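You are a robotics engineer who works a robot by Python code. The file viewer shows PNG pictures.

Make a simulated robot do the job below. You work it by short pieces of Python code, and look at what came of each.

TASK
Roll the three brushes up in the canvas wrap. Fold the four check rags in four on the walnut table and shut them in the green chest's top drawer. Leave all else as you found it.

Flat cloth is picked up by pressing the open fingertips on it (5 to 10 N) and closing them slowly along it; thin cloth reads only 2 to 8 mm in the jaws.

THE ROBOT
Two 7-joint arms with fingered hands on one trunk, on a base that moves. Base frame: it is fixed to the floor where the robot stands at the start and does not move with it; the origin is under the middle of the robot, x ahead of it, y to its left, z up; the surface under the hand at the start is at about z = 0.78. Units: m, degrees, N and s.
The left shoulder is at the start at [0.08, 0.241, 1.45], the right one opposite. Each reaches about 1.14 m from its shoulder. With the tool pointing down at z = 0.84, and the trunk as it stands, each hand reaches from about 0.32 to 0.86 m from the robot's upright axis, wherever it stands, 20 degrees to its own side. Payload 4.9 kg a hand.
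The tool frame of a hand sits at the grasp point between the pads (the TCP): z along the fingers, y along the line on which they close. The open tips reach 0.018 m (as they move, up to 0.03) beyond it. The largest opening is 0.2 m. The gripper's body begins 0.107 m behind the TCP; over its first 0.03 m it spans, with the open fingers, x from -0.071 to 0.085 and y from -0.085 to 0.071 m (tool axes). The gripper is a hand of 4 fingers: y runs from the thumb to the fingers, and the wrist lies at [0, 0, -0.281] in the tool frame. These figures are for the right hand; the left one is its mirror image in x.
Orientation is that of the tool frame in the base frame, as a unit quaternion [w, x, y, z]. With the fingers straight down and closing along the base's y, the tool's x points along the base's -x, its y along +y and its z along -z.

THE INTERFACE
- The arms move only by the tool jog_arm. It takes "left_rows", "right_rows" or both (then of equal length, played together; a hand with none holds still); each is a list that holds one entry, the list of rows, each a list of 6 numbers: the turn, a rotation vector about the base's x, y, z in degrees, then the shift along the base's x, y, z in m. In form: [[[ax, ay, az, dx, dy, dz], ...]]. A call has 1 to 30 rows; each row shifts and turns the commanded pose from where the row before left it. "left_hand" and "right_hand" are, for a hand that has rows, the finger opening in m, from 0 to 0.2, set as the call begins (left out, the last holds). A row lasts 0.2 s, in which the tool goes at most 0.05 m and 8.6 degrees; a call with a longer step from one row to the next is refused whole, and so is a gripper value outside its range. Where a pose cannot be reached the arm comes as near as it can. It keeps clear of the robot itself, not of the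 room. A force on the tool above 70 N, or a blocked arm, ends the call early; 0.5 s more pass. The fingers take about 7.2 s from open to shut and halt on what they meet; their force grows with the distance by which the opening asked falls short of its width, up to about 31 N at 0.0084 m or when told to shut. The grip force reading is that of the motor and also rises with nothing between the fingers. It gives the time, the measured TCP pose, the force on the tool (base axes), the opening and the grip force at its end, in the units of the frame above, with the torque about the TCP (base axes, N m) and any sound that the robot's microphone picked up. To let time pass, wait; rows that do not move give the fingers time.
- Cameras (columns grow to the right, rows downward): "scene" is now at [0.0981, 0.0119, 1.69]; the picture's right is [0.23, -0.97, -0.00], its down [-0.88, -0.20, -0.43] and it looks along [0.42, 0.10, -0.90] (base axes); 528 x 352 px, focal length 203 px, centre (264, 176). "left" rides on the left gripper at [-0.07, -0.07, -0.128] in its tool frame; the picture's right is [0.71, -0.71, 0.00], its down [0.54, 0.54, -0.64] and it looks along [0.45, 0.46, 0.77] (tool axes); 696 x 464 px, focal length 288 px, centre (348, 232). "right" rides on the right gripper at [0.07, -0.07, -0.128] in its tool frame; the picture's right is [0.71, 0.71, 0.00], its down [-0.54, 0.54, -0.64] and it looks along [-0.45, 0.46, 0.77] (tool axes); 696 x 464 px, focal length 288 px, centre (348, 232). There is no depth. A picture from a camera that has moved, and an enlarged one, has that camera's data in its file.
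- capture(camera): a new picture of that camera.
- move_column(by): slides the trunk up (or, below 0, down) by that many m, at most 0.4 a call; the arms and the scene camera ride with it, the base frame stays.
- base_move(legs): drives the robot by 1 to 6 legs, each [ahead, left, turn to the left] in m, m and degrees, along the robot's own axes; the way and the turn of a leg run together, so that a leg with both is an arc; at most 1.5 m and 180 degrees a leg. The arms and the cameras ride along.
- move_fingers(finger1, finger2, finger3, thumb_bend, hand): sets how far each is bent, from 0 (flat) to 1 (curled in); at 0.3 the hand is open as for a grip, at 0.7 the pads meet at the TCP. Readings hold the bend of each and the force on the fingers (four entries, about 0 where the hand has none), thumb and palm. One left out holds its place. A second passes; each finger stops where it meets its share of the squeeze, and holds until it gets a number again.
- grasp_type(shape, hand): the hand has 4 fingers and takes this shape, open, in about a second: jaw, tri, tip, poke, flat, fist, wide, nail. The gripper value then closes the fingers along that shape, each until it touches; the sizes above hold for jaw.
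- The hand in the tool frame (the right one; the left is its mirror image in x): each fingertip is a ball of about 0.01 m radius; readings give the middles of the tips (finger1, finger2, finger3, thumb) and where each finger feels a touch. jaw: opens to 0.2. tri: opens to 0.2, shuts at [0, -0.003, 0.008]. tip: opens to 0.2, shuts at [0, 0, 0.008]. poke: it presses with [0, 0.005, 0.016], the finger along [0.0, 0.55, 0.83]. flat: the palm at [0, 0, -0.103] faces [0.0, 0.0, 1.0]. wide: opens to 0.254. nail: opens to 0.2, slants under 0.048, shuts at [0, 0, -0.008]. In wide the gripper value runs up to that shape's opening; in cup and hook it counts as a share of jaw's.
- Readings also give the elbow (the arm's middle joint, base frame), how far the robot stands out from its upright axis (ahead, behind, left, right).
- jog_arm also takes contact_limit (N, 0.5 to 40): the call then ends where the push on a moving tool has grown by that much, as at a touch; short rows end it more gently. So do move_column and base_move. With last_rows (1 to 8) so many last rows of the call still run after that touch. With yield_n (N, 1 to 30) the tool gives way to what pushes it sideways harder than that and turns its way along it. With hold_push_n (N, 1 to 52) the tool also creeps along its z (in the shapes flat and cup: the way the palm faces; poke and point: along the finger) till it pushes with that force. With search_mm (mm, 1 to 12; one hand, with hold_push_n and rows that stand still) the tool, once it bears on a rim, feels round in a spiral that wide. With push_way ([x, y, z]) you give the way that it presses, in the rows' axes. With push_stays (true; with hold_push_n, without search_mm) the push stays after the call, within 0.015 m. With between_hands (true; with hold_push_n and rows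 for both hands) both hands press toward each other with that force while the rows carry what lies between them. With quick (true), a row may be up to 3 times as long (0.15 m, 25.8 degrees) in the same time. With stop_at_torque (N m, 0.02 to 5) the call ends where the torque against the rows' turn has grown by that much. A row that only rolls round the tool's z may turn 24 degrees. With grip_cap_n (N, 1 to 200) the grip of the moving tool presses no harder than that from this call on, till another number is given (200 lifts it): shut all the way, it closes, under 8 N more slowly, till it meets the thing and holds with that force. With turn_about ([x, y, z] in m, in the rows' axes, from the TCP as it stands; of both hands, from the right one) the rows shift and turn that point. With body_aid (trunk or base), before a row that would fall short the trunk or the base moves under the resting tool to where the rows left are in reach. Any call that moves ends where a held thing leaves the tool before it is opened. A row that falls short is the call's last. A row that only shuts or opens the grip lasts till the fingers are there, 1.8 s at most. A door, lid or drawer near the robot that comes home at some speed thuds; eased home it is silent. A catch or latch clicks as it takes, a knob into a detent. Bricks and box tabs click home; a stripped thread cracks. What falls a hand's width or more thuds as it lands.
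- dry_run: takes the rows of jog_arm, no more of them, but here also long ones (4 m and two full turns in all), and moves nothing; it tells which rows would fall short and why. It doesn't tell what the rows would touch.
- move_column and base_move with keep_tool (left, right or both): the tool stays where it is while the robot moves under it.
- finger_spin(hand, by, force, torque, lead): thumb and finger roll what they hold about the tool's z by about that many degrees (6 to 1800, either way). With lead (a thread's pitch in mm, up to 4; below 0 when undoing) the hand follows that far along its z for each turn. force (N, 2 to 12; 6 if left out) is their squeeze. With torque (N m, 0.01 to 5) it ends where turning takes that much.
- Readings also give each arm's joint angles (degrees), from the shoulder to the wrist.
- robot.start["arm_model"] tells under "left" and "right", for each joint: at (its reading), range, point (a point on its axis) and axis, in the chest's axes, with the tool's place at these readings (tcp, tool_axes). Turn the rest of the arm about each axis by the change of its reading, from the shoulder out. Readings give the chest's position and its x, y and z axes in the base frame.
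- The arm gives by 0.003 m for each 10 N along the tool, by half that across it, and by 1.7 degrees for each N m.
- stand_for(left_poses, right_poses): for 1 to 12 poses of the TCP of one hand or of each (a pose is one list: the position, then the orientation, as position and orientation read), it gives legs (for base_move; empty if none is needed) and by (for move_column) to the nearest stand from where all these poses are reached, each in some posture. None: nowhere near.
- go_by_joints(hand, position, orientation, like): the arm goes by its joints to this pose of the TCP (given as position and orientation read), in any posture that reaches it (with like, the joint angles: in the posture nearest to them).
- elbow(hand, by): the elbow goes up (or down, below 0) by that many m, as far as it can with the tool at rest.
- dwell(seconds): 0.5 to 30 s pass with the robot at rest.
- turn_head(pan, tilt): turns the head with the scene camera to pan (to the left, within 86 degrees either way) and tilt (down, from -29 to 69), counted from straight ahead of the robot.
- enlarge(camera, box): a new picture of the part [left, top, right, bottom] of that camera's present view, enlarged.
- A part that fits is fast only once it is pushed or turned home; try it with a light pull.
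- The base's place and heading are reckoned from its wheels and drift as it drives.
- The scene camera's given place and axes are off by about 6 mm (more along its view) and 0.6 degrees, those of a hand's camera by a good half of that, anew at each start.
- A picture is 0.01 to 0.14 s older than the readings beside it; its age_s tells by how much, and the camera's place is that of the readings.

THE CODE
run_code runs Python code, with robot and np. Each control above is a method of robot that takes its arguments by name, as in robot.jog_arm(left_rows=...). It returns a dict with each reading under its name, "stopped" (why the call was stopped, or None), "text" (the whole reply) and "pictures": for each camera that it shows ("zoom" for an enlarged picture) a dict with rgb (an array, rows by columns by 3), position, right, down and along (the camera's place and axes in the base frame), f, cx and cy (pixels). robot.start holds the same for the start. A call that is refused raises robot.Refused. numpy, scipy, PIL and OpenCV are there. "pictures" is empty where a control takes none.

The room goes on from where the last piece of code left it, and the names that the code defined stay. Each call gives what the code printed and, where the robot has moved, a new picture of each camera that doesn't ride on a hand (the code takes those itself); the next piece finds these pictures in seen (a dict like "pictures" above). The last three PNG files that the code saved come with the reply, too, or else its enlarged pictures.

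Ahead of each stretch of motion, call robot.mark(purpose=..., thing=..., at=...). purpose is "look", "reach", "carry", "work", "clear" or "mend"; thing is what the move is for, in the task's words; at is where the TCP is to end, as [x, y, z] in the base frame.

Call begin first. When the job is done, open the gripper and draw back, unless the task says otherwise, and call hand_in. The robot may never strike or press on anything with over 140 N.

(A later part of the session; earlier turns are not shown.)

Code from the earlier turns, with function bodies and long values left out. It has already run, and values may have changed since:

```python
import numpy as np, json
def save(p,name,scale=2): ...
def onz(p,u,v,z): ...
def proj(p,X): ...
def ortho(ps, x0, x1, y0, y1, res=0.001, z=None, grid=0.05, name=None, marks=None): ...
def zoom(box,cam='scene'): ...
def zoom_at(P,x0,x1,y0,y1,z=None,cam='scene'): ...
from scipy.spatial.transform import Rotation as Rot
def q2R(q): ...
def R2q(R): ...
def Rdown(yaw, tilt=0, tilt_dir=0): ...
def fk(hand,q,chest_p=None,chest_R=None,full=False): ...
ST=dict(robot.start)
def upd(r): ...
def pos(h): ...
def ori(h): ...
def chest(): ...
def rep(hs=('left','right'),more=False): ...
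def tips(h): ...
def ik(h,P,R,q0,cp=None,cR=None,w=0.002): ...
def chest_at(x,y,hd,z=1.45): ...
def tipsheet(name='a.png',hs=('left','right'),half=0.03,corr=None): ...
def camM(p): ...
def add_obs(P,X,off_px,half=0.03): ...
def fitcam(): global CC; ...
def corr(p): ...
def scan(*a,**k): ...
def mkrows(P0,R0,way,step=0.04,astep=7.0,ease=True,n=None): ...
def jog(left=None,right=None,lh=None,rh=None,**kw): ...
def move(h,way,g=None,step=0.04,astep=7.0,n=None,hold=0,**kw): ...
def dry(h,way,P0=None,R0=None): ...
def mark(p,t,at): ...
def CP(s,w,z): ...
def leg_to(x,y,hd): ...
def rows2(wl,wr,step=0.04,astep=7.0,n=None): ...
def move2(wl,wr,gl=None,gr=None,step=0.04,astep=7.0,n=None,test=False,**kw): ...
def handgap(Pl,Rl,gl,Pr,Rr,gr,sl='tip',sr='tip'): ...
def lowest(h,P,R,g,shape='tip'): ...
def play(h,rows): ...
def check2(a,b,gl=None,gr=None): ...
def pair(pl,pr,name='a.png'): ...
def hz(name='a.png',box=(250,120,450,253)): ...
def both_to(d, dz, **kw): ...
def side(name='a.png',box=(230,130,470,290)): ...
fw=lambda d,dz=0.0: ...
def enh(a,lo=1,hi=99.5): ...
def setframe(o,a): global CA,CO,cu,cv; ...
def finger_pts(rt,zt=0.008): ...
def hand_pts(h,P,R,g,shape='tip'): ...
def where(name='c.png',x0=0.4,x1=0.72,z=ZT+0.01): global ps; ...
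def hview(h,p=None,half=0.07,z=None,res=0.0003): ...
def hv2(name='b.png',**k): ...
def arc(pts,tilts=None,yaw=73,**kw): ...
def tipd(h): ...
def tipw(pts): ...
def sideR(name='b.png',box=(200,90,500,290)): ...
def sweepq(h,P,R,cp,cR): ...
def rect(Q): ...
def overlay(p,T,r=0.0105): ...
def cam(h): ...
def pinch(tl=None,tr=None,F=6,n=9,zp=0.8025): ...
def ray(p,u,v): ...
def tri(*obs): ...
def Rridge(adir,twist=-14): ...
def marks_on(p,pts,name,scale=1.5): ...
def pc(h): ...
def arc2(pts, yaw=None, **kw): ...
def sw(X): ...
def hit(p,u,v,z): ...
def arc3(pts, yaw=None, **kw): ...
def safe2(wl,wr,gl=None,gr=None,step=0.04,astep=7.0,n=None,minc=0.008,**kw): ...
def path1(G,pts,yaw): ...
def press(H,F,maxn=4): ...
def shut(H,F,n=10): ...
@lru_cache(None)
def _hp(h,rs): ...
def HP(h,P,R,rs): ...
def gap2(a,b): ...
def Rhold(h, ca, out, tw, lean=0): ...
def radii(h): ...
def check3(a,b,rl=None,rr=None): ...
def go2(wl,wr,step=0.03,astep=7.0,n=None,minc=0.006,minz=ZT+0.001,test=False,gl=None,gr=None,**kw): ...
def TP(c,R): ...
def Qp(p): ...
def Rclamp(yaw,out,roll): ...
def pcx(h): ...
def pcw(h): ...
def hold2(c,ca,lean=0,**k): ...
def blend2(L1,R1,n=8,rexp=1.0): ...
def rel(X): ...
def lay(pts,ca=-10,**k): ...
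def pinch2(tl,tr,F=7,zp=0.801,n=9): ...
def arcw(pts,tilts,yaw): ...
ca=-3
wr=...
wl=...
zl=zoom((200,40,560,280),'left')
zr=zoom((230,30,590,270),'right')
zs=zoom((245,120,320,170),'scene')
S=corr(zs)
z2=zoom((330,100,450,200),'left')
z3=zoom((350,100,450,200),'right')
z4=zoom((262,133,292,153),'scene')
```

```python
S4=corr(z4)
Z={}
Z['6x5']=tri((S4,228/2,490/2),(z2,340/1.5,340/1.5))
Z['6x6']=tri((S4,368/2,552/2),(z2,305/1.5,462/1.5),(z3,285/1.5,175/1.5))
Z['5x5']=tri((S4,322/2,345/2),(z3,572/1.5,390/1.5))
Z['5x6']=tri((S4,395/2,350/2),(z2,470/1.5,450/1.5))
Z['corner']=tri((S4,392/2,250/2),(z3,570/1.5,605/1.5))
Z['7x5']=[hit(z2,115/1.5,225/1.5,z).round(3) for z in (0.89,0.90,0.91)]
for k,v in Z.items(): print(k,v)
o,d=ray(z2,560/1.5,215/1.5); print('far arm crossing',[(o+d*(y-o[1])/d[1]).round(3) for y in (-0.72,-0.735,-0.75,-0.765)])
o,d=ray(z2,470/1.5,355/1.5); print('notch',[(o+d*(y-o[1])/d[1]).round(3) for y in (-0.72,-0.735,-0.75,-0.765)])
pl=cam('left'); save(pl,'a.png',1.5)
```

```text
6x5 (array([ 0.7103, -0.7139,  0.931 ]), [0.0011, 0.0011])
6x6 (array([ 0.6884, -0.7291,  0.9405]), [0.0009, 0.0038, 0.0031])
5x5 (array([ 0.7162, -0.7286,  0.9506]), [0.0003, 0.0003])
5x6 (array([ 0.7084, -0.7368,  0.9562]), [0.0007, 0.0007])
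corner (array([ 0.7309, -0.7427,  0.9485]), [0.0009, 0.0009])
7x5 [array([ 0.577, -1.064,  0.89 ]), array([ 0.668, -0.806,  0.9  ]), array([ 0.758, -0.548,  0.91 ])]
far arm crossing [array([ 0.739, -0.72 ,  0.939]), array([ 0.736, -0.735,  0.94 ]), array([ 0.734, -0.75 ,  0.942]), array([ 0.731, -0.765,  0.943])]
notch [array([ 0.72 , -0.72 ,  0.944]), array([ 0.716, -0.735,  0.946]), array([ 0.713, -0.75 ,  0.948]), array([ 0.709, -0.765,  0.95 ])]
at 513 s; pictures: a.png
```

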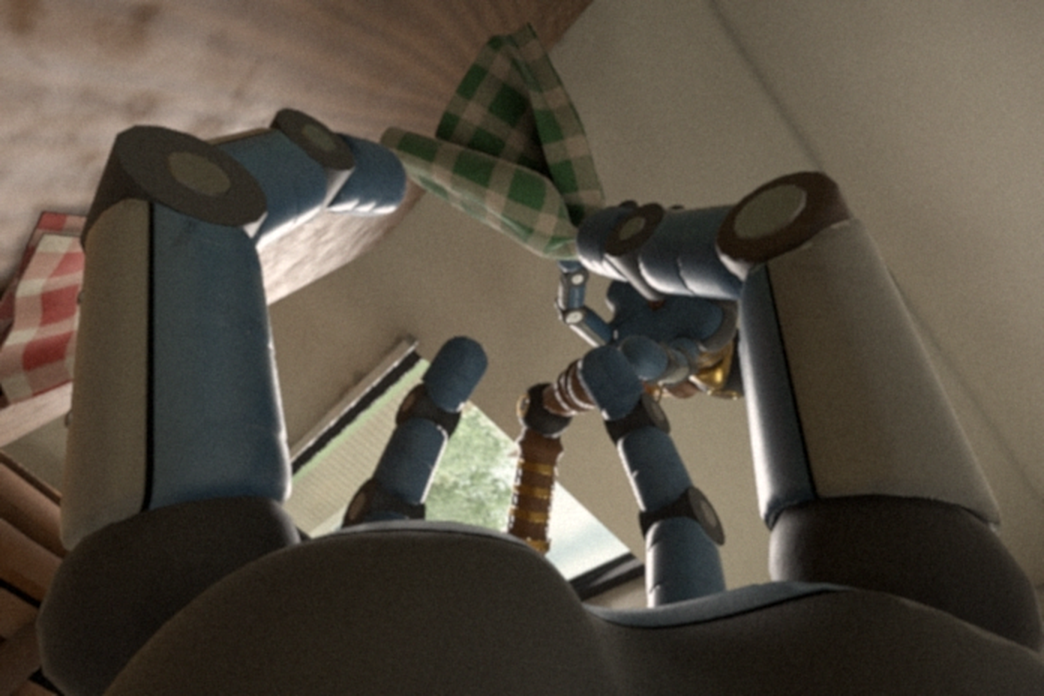

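```python
Apc=pcw('right'); Q=Rot.from_euler('z',43,degrees=True)
shiftA=np.array([0.01,0.0,0.0])
def Qp(p): return Apc+shiftA+Q.apply(np.array(p)-Apc)
PA2,RA2=Qp(pos('right')),Q*ori('right')
Bc2=Qp([0.718,-0.736,0.937]); print(Bc2,radii('right'),radii('left'))
def RclampL(yaw,out,roll):
    R=Rhold('left',yaw,out,0); v=np.array([-np.sin(np.radians(yaw)),np.cos(np.radians(yaw)),0])
    return Rot.from_rotvec(v*np.radians(roll))*R
HA=HP('right',PA2,RA2,radii('right'))
for yw in (-15,-3,10):
  print(yw,[round(float(min(gap2(HA,HP('left',TP(Bc2,RclampL(yw,out,0))[0]-RclampL(yw,out,0).apply([0,0,s]),RclampL(yw,out,0),(0.067,q,0.059,q))) for q,s in ((0.01,0),(0.037,0),(0.037,0.02),(0.037,0.04)))),3) for out in (60,70,80,90)])
for ri,li in ((0.098,0.059),(0.098,0.043),(0.045,0.043),(0.06,0.059),(0.045,0.059)):
 for out in (37,42):
  best=[]
  for tl in range(-10,45,10):
    for tr in range(10,55,10):
      Rl,Rr=Rhold('left',0,out,tl),Rhold('right',0,out,180+tr)
      Pl,_=TP([0,0.035,0],Rl); Pr,_=TP([0,-0.035,0],Rr)
      g=min(gap2(HP('left',Pl,Rl,(.066,q,li,q)),HP('right',Pr,Rr,(ri,q,.066,q))) for q in (0.01,0.028))
      best.append((round(float(g),3),tl,tr))
  print(ri,li,out,sorted(best)[::-1][:4])
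```

```text
[ 0.69394642 -0.73629111  0.937     ] (0.098, 0.012, 0.068, 0.009) (0.067, 0.037, 0.045, 0.036)
-15 [0.003, 0.01, 0.015, 0.017]
-3 [0.002, 0.008, 0.012, 0.015]
10 [0.001, 0.004, 0.008, 0.01]
0.098 0.059 37 [(0.017, -10, 40), (0.012, -10, 50), (0.011, 0, 30), (0.01, -10, 30)]
0.098 0.059 42 [(0.021, -10, 40), (0.018, 0, 30), (0.016, -10, 50), (0.014, 20, 10)]
0.098 0.043 37 [(0.019, -10, 40), (0.014, 0, 40), (0.014, -10, 50), (0.013, -10, 30)]
0.098 0.043 42 [(0.022, 0, 30), (0.022, -10, 40), (0.017, 0, 40), (0.017, -10, 50)]
0.045 0.043 37 [(0.012, 30, 20), (0.012, 20, 30), (0.011, -10, 50), (0.01, 30, 10)]
0.045 0.043 42 [(0.016, 20, 30), (0.015, 30, 20), (0.014, 30, 30), (0.013, 40, 10)]
0.06 0.059 37 [(0.013, 0, 30), (0.012, 20, 10), (0.012, 10, 20), (0.012, -10, 50)]
0.06 0.059 42 [(0.016, 20, 20), (0.016, -10, 50), (0.014, 20, 10), (0.014, 10, 20)]
0.045 0.059 37 [(0.014, 30, 10), (0.01, 20, 20), (0.01, 20, 10), (0.01, -10, 50)]
0.045 0.059 42 [(0.017, 30, 10), (0.016, 20, 20), (0.013, 40, 10), (0.013, 30, 20)]
at 513 s; pictures: none, as the robot has not moved
```

```python
RB=RclampL(-8,85,0); PB,_=TP(Bc2,RB)
wl=[(PB-RB.apply([0,0,0.05]),RB)]; wr=[(PA2,RA2)]
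mark('reach','green check rag',list(PB))
go2(wl,wr,step=0.015,astep=6)
rep(['left','right'],True); print(tipd('right'))
pts={k:Qp(Z[k][0]) for k in ('6x5','6x6','5x5','5x6','corner')}; pts.update(c=Bc2,th=PB+RB.apply([0,-0.037,0.008]),f2=PB+RB.apply([0,0.037,0.008]))
zl=zoom((200,80,530,300),'left'); marks_on(zl,pts,'a.png')
zr=zoom((230,30,590,270),'right'); marks_on(zr,pts,'b.png')
zs=zoom((250,125,305,162),'scene'); marks_on(corr(zs),pts,'c.png',2)
```

```text
NOT MOVED 10 [0.046 0.041 0.037 0.034 0.033 0.032 0.033 0.034 0.036 0.037] 0.8458 left hand would fall short: row 2, 3, 4, 5, 6, 7, 8, 9 (row 2: joint 7 at its end (1 is at the shoulder); short by 0.003 m and 1.0 degrees; another posture of the arm reaches the last pose; with body_aid the robot looks for a place from which the rows are in reach)
left fingertips at the last pose, as now bent (base frame): [[0.702, -0.681, 0.874], [0.664, -0.681, 0.941], [0.7, -0.691, 0.986], [0.737, -0.692, 0.941]]
right fingertips at the last pose, as now bent (base frame): [[0.651, -0.709, 1.018], [0.718, -0.771, 0.963], [0.747, -0.824, 0.923], [0.704, -0.786, 0.961]]
t 510.7 stopped None base [0.0822, -0.5483, -7.9] chest z 1.4495
  left [0.7086, -0.6126, 0.9482] z [-0.04 -0.96 -0.26] y [-1.    0.04  0.  ] F [1.0, -2.1, -2.5] gap 0.062 grip 0.0 ff [0.0, 0.0, 0.0, 0.0, 0.0, 0.0] q [63.6, 25.2, -80.5, 87.7, 97.8, -68.9, -172.0]
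    tips [[-0.0669, -0.0001, 0.0084], [0.0001, 0.0372, 0.0078], [0.0445, -0.0005, 0.0084], [-0.0003, -0.0361, 0.0082]] bend [0.47, 0.59, 0.56, 0.59] T [-0.5, 0.43, 0.3] elbow [0.333, -0.183, 1.048]
  right [0.6994, -0.7841, 0.9668] z [ 0.03  0.53 -0.85] y [ 1.   -0.05 -0.  ] F [4.1, -1.7, 0.7] gap 0.0834 grip 0.2 ff [0.1, 0.0, 0.0, 0.0, 0.0, 0.0] q [56.7, 61.5, -95.0, 97.8, 87.2, -70.6, 32.9]
    tips [[0.0984, -0.0005, 0.0089], [0.0033, 0.012, 0.0059], [-0.068, 0.0001, 0.0089], [0.0, -0.0086, 0.0071]] bend [0.35, 0.7, 0.47, 0.7] T [0.04, 0.67, 0.6] elbow [0.327, -1.135, 1.233]
0.0209
at 513 s; pictures: scene, a.png, b.png, c.png
```

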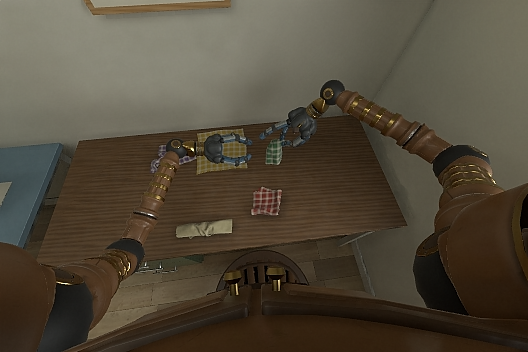

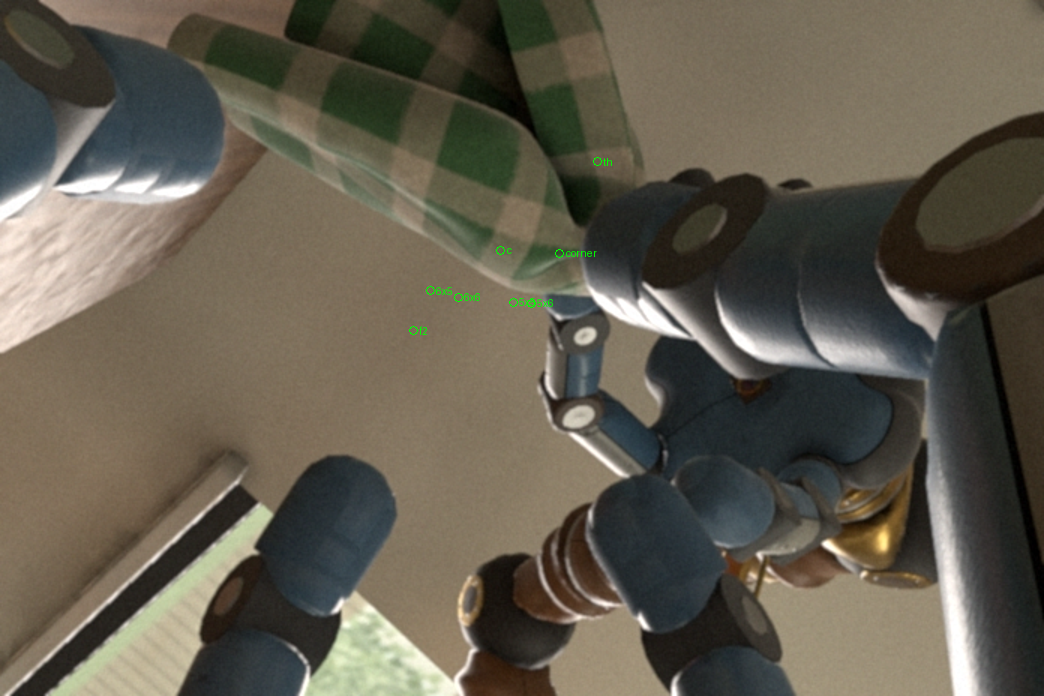

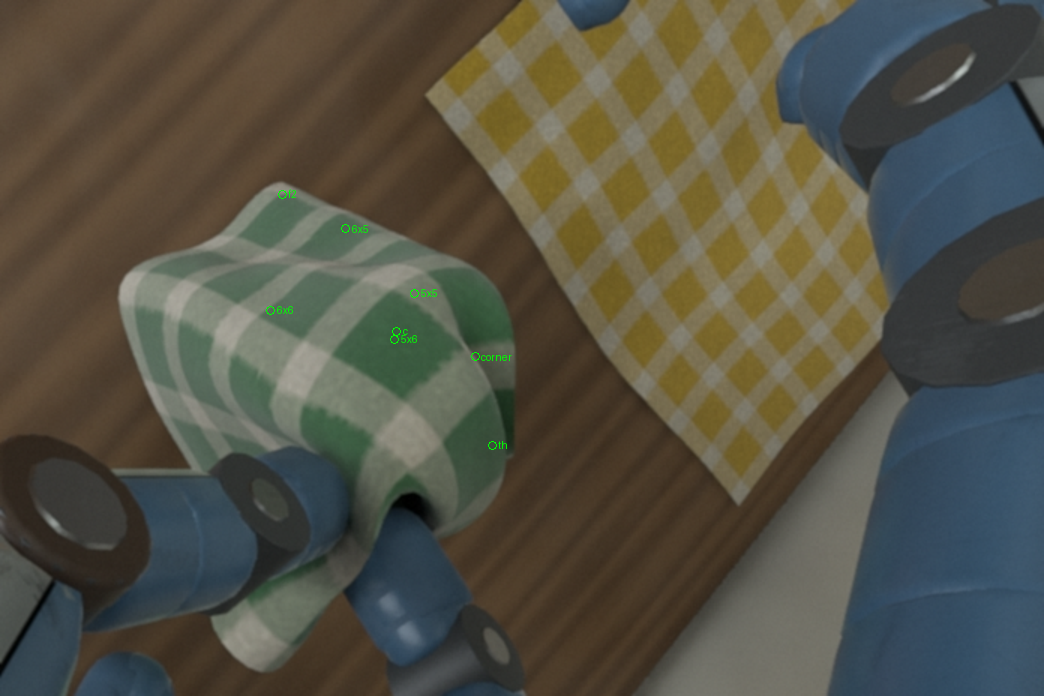

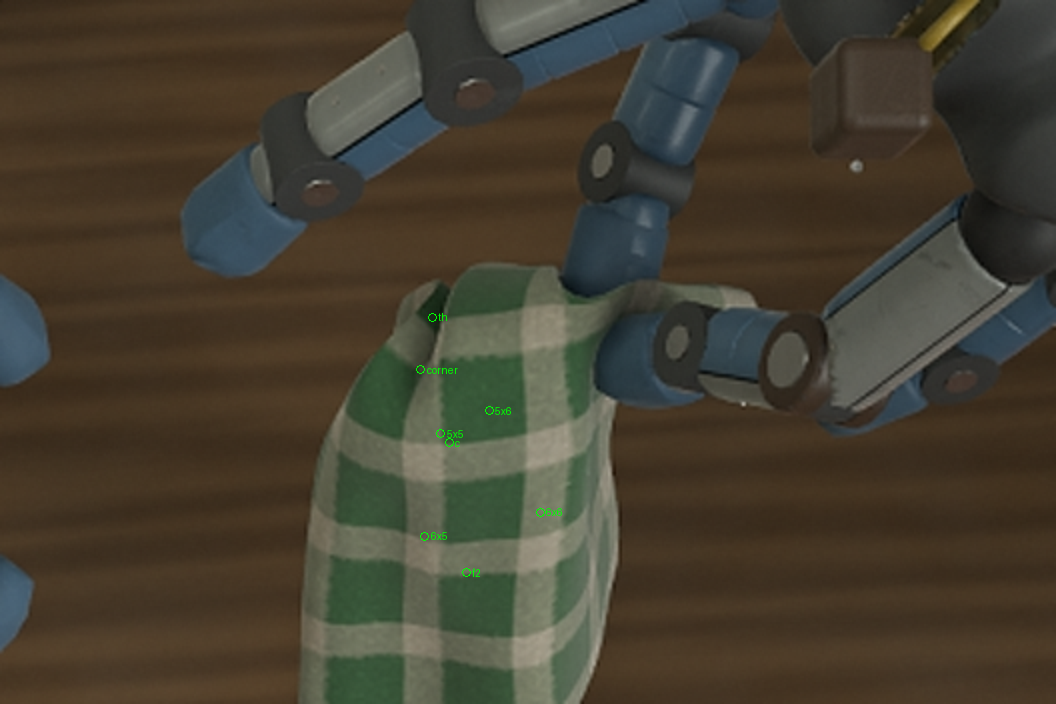

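```python
for extra in (0,15,25,35):
  for sh in ([0.01,0,0],[-0.02,0.04,0]):
    Q=Rot.from_euler('z',43+extra,degrees=True); shiftA=np.array(sh)
    PA2,RA2=Qp(pos('right')),Q*ori('right'); Bc2=Qp([0.718,-0.736,0.937])
    RB=RclampL(-8+extra,82,0); PB,_=TP(Bc2,RB)
    wl=[(PB-RB.apply([0,0,0.05]),RB),(PB,RB)]; wr=[(PA2,RA2)]*2
    t=move2(wl,wr,step=0.015,astep=6,test=True)
    print(extra,sh,t[:110].split('\n')[0],ik('left',PB,RB,ST['left_joint angles'])[0],ik('right',PA2,RA2,ST['right_joint angles'])[0])
```

```text
0 [0.01, 0, 0] left hand would fall short: row 2, 3, 4, 5, 6 (row 2: joint 7 at its end (1 is at the shoulder); short by 0.00 [  30.3   16.8  -48.    80.7   90.1  -73.  -171.5] [ 38.6  66.2 -90.5  74.8  98.3 -89.8 -12.1]
0 [-0.02, 0.04, 0] left hand would fall short: row 2, 3, 4, 5 (row 2: joint 7 at its end (1 is at the shoulder); short by 0.008 m [  46.8   13.6  -60.6   86.4   90.1  -76.5 -171.5] [ 39.8  65.1 -92.3  82.5  97.3 -87.5  -5.7]
15 [0.01, 0, 0] left hand would fall short: row 8 (row 8: joint 7 at its end (1 is at the shoulder); short by 0.012 m and 1.0  [  60.9   12.   -81.8   89.8   90.   -54.8 -171.5] [ 32.8  68.  -91.   69.   98.3 -95.3 -25.8]
15 [-0.02, 0.04, 0] left hand would fall short: row 6, 7 (row 6: joint 7 at its end (1 is at the shoulder); short by 0.007 m and 1 [  88.1   12.4 -105.7   95.4   90.2  -57.5 -171.5] [ 34.   66.9 -92.3  76.9  97.9 -93.3 -19.1]
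25 [0.01, 0, 0] every row is in reach [  79.1   16.2 -108.6   95.5   91.2  -35.7 -168.5] [ 29.2  69.3 -91.9  65.9  97.6 -98.4 -34.7]
25 [-0.02, 0.04, 0] every row is in reach [  87.9   24.3 -121.3  100.7   98.7  -30.6 -170.9] [ 30.4  68.1 -92.8  73.9  97.6 -96.5 -27.8]
35 [0.01, 0, 0] every row is in reach [  83.8   19.7 -121.9  100.1   80.5  -17.3 -155.2] [  26.    70.4  -93.1   63.6   96.6 -100.8  -43.2]
35 [-0.02, 0.04, 0] every row is in reach [  89.7   27.1 -131.   105.2   86.9  -12.6 -158. ] [ 27.1  69.3 -93.8  71.6  96.8 -99.2 -36.2]
at 513 s; pictures: scene
```

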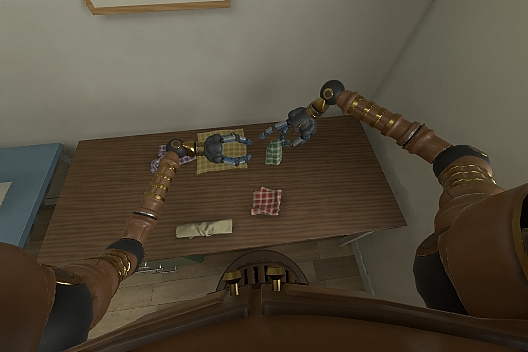

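```python
extra=30
Q=Rot.from_euler('z',43+extra,degrees=True); shiftA=np.array([0.0,0.0,0])
PA2,RA2=Qp(pos('right')),Q*ori('right'); Bc2=Qp([0.718,-0.736,0.937])
RB=RclampL(-8+extra,83,0); PB,_=TP(Bc2,RB)
wl=[(PB-RB.apply([0,0,0.05]),RB)]; wr=[(PA2,RA2)]
mark('reach','green check rag',list(PB))
go2(wl,wr,step=0.015,astep=6)
rep(['left','right'],True); print(tipd('right'))
pts={k:Qp(Z[k][0]) for k in ('6x5','6x6','5x5','5x6','corner')}; pts.update(c=Bc2,th=PB+RB.apply([0,-0.037,0.008]),f2=PB+RB.apply([0,0.037,0.008]))
zl=zoom((200,80,530,300),'left'); marks_on(zl,pts,'a.png')
zr=zoom((230,30,590,270),'right'); marks_on(zr,pts,'b.png')
zs=zoom((255,128,310,165),'scene'); marks_on(corr(zs),pts,'c.png',2)
```

```text
t 515.9 stopped None base [0.0822, -0.5483, -7.9] chest z 1.4491
  left [0.6427, -0.6968, 0.9445] z [ 0.37 -0.92 -0.12] y [-0.93 -0.37  0.  ] F [0.1, -2.4, -2.2] gap 0.0623 grip 0.1 ff [0.1, 0.0, 0.0, 0.0, 0.0, 0.0] q [95.9, 24.0, -129.2, 104.3, 95.0, -25.4, -168.5]
    tips [[-0.0669, -0.0001, 0.0084], [0.0001, 0.0372, 0.0078], [0.0445, -0.0005, 0.0084], [-0.0003, -0.0361, 0.0082]] bend [0.47, 0.59, 0.56, 0.59] T [-0.6, 0.18, 0.62] elbow [0.226, -0.165, 1.03]
  right [0.7053, -0.7819, 0.9674] z [-0.5   0.17 -0.85] y [ 0.34  0.94 -0.01] F [0.7, -0.8, -0.7] gap 0.0949 grip 0.1 ff [0.0, 0.0, 0.0, 0.1, 0.1, 0.0] q [29.2, 70.6, -94.2, 68.5, 98.3, -98.8, -36.9]
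    tips [[0.1101, 0.0002, 0.0081], [0.0018, 0.0117, 0.0067], [-0.068, 0.0001, 0.0089], [0.0, -0.0086, 0.0071]] bend [0.3, 0.7, 0.47, 0.69] T [0.0, -0.08, 0.24] elbow [0.483, -1.021, 1.298]
0.0204
at 516 s; pictures: scene, a.png, b.png, c.png
```

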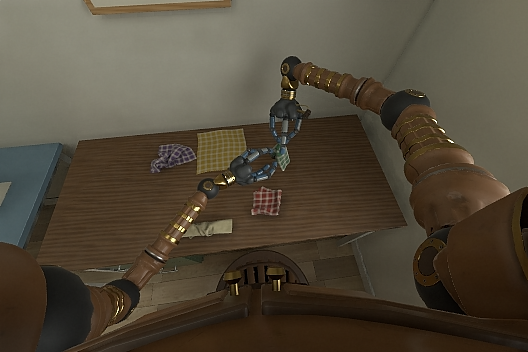

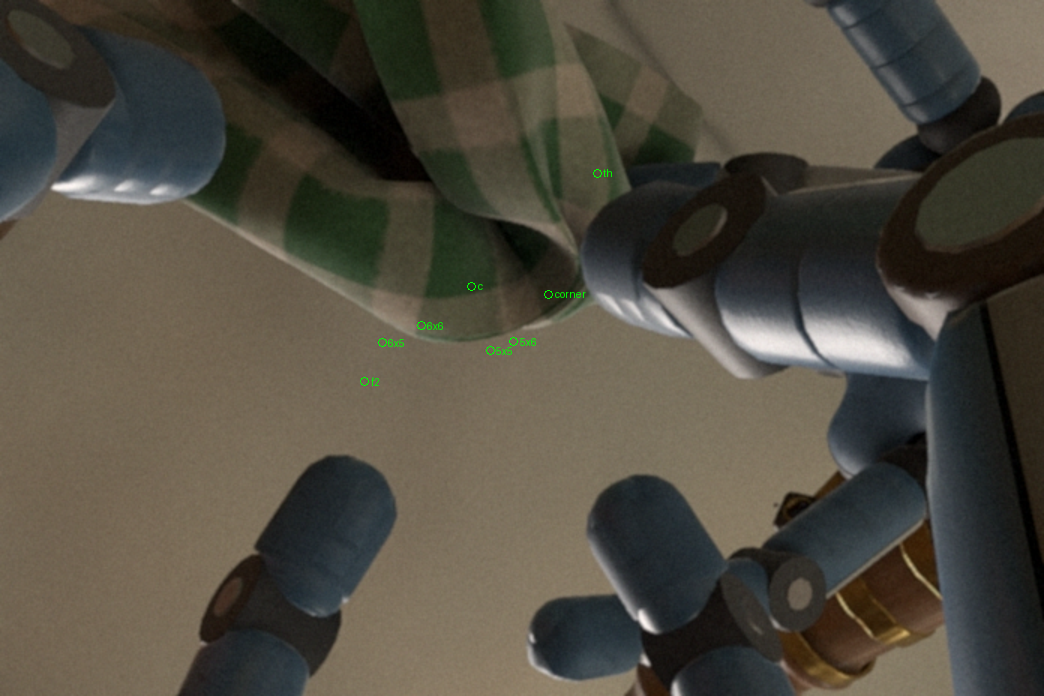

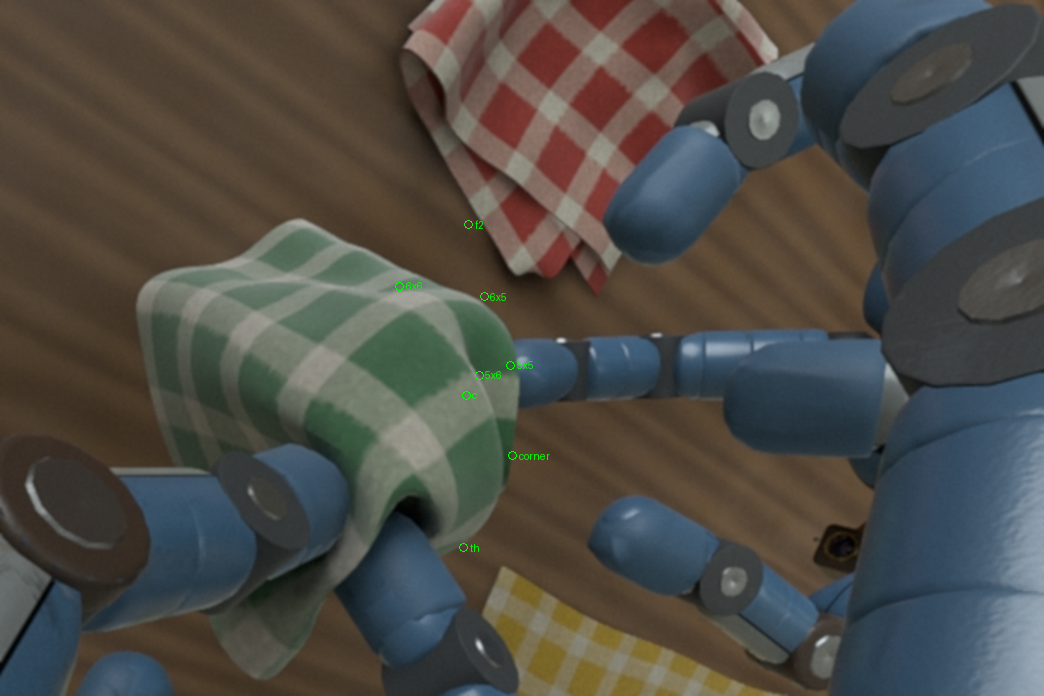

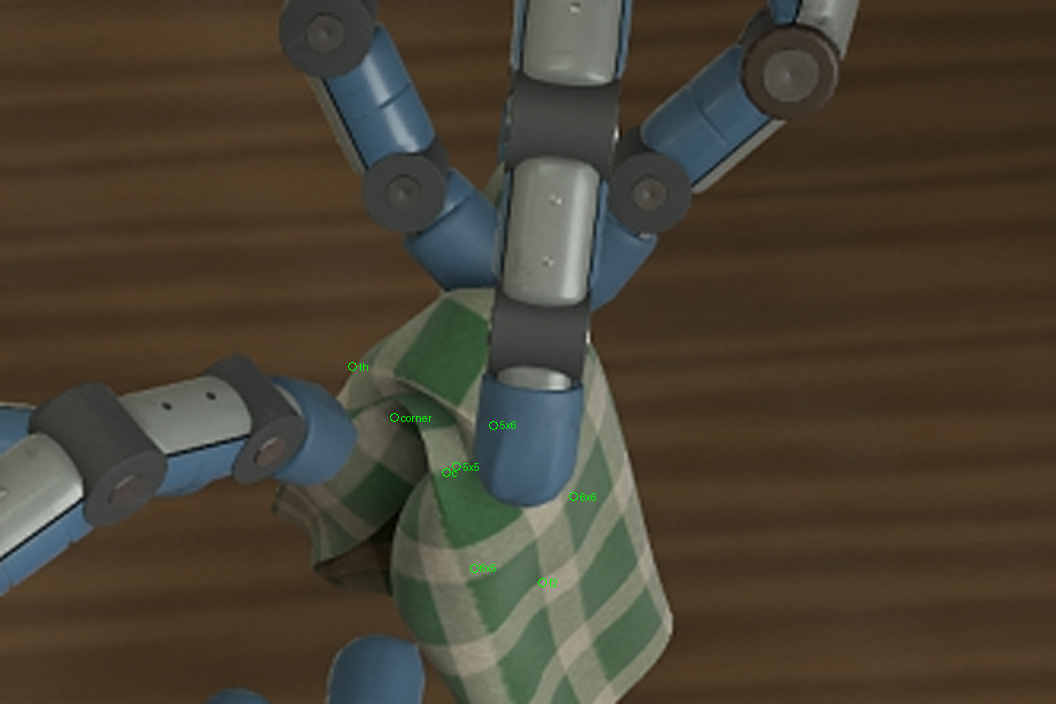

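```python
RA3=Rhold('right',ca+70,18,180)
print(RA3.as_matrix().round(2),ori('right').as_matrix().round(2))
cA=pcw('right')
wr=[TP(cA+[0.01,-0.005,-0.05],RA3),TP([0.735,-0.80,0.835],RA3)]
wl=[(pos('left')-ori('left').apply([0,0,0.03]),ori('left')),(pos('left')-ori('left').apply([0,0,0.04]),ori('left'))]
mark('mend','green check rag',list(wr[-1][0]))
go2(wl,wr,step=0.015,astep=6)
print(tipd('right'))
zr=zoom((170,0,620,300),'right'); save(zr,'b.png',1.5)
zs=zoom((245,128,320,178),'scene'); save(zs,'c.png',2)
pl=cam('left'); save(pl,'a.png',1.2)
```

```text
[[-0.88  0.39 -0.28]
 [ 0.37  0.92  0.12]
 [ 0.31 -0.   -0.95]] [[-0.8   0.34 -0.5 ]
 [ 0.29  0.94  0.17]
 [ 0.53 -0.01 -0.85]]
0.0204
at 519 s; pictures: scene, b.png, c.png, a.png
```

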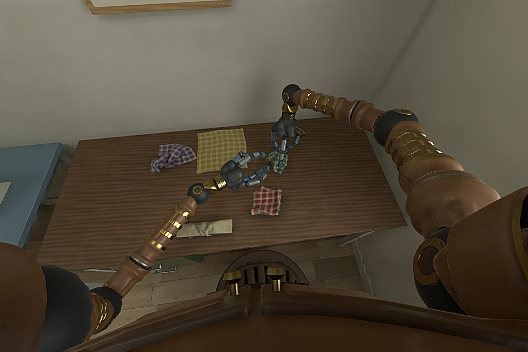

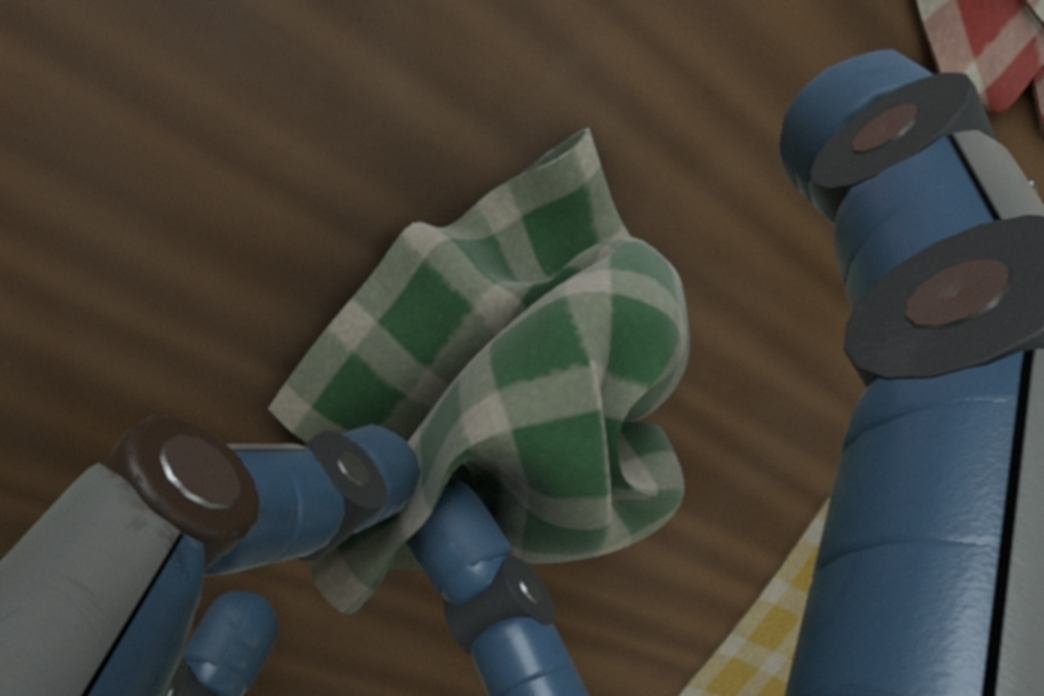

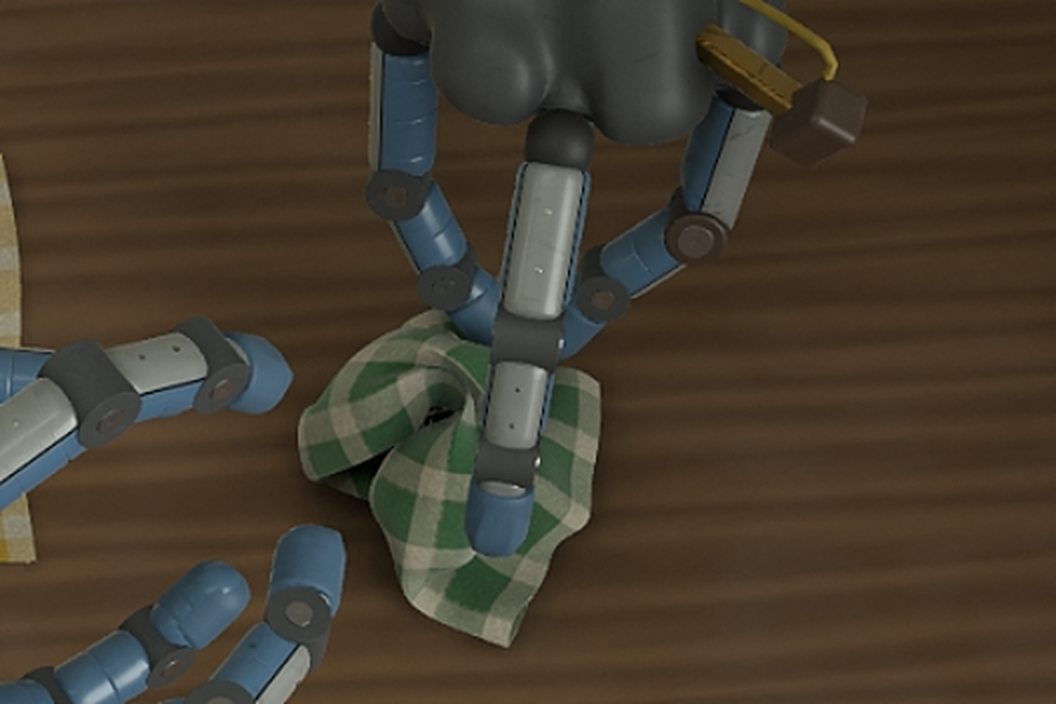

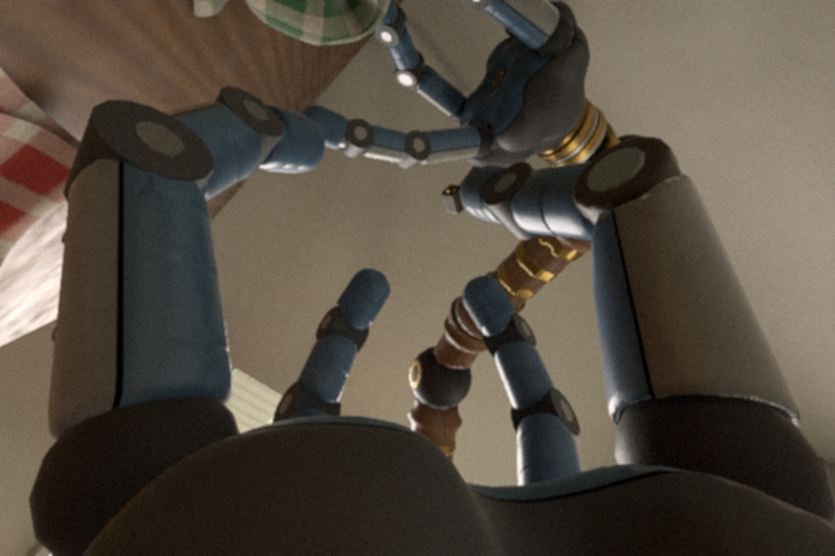

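```python
RA4=Rhold('right',ca+70,25,180)
wr=[TP([0.725,-0.795,0.90],RA3),TP([0.705,-0.78,0.965],RA4)]
wl=[(pos('left'),ori('left'))]*2
go2(wl,wr,step=0.022,astep=6)
print(tipd('right'))
zl=zoom((200,60,530,280),'left'); save(zl,'a.png',1.5)
zr=zoom((230,30,590,270),'right'); save(zr,'b.png',1.5)
zs=zoom((255,128,310,165),'scene'); save(zs,'c.png',2)
```

```text
0.0204
at 522 s; pictures: scene, a.png, b.png, c.png
```

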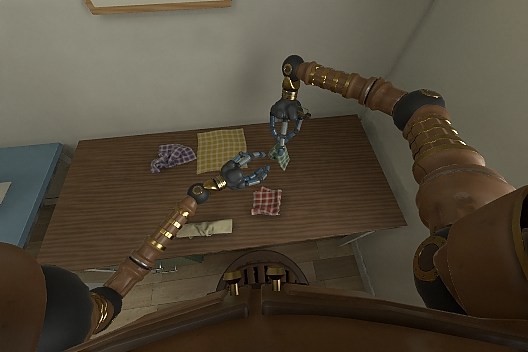

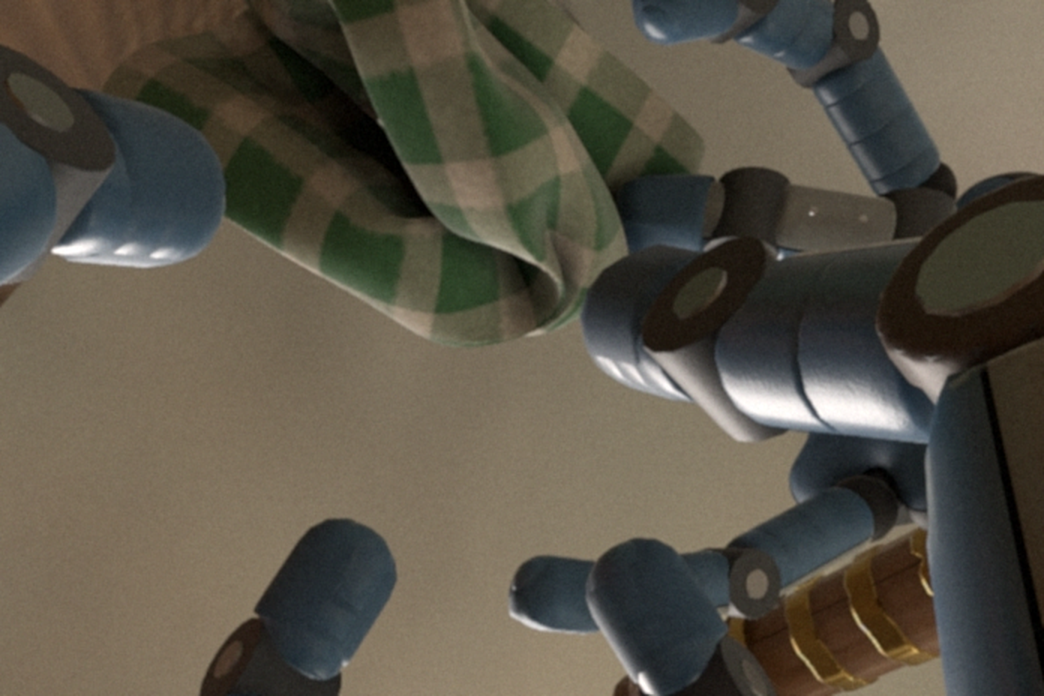

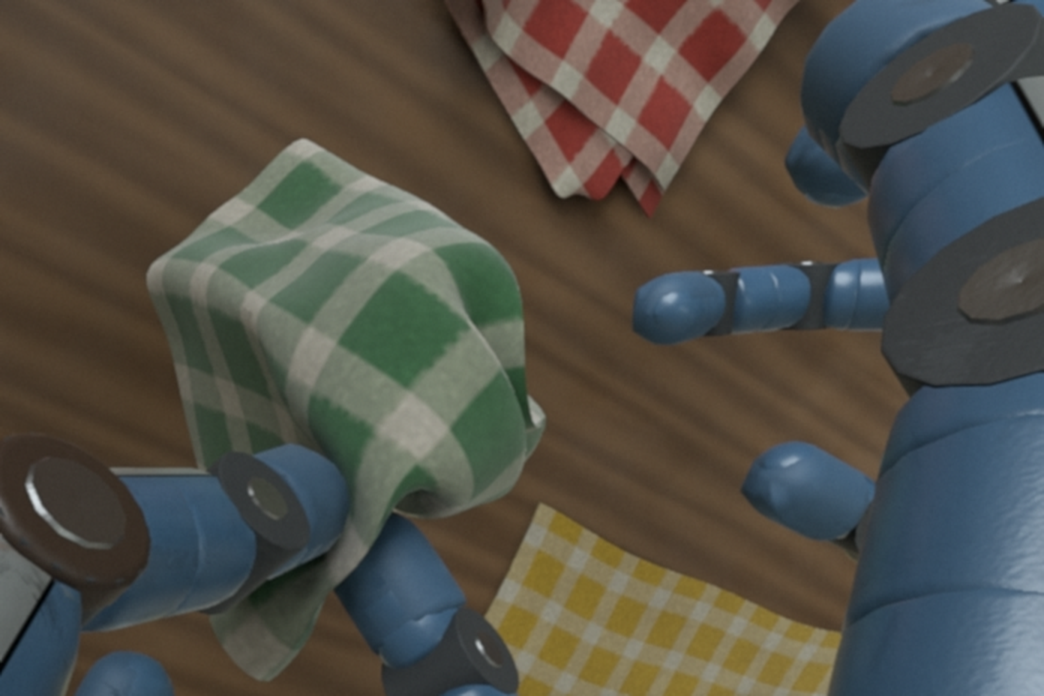

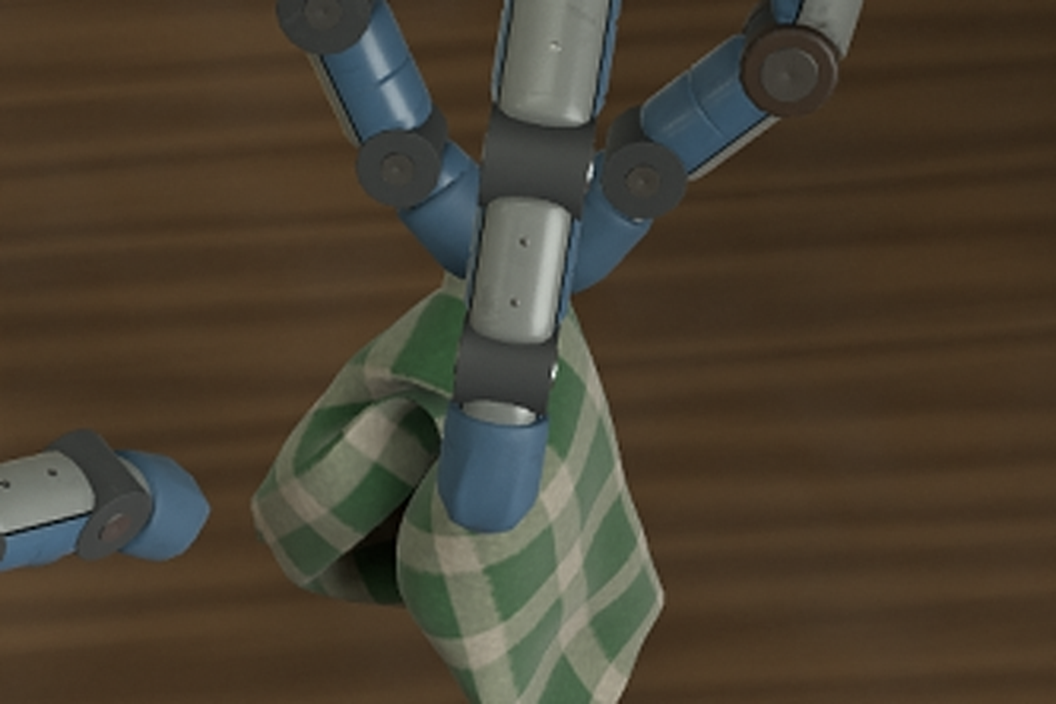

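```python
S=corr(zs)
for nm,pl_,ps_ in [('far a',(475,190),(385,425)),('far a2',(475,190),(300,520)),('far b',(430,70),(300,520)),('far b2',(430,70),(290,545)),('near 6',(420,330),(455,545)),('near 7',(295,235),(490,650))]:
    print(nm,tri((zl,pl_[0]/1.5,pl_[1]/1.5),(S,ps_[0]/2,ps_[1]/2)))
pl=cam('left'); z5=zoom((190,0,490,200),'left'); save(z5,'a.png',1.5)
z6=zoom((262,138,298,174),'scene'); save(z6,'c.png',2)
print(pcw('right'),pos('left'),pl['position'])
```

```text
far a (array([ 0.6836, -0.7433,  0.9242]), [0.0048, 0.0048])
far a2 (array([ 0.6738, -0.7177,  0.9177]), [0.0018, 0.0018])
far b (array([ 0.6861, -0.7221,  0.8953]), [0.0001, 0.0001])
far b2 (array([ 0.6831, -0.718 ,  0.8941]), [0.0025, 0.0025])
near 6 (array([ 0.6456, -0.7478,  0.9357]), [0.0001, 0.0001])
near 7 (array([ 0.6399, -0.7574,  0.897 ]), [0.0012, 0.0012])
[ 0.70579131 -0.77832363  0.96681271] [ 0.6282 -0.6597  0.9488] [ 0.6423 -0.507   0.8941]
at 523 s; pictures: a.png, c.png
```

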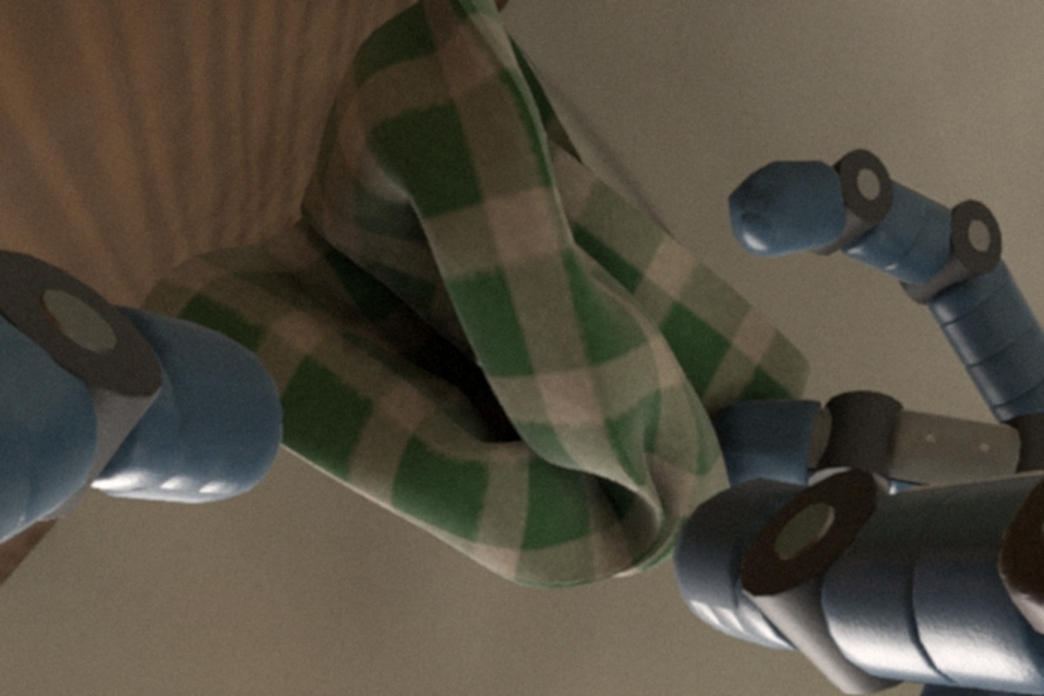

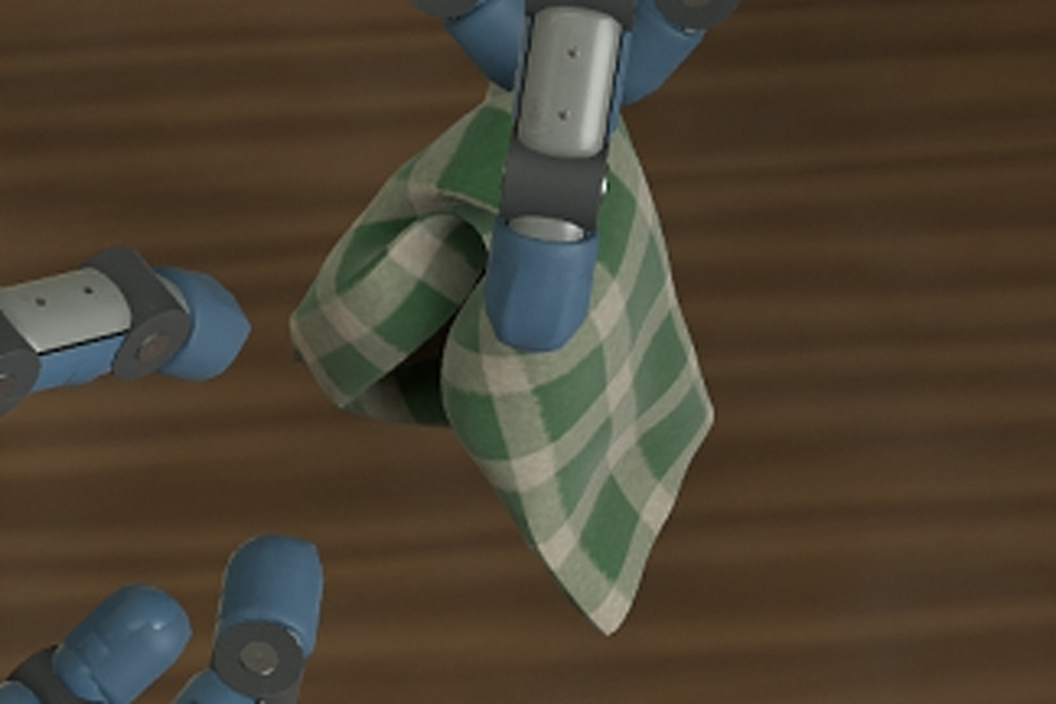

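```python
mark('mend','green check rag',list(pos('right')+[0,0,0.11]))
wr=[(pos('right')+[0.01,0.01,0.11],ori('right'))]; wl=[(pos('left')+[-0.01,-0.015,0.015],ori('left'))]
go2(wl,wr,step=0.02)
print(tipd('right'),ST['right_elbow'])
zl=zoom((200,60,530,280),'left'); save(zl,'a.png',1.5)
zr=zoom((230,30,590,270),'right'); save(zr,'b.png',1.5)
zs=zoom((255,120,315,165),'scene'); save(zs,'c.png',2)
```

```text
0.0204 [0.481, -1.054, 1.357]
at 525 s; pictures: scene, a.png, b.png, c.png
```

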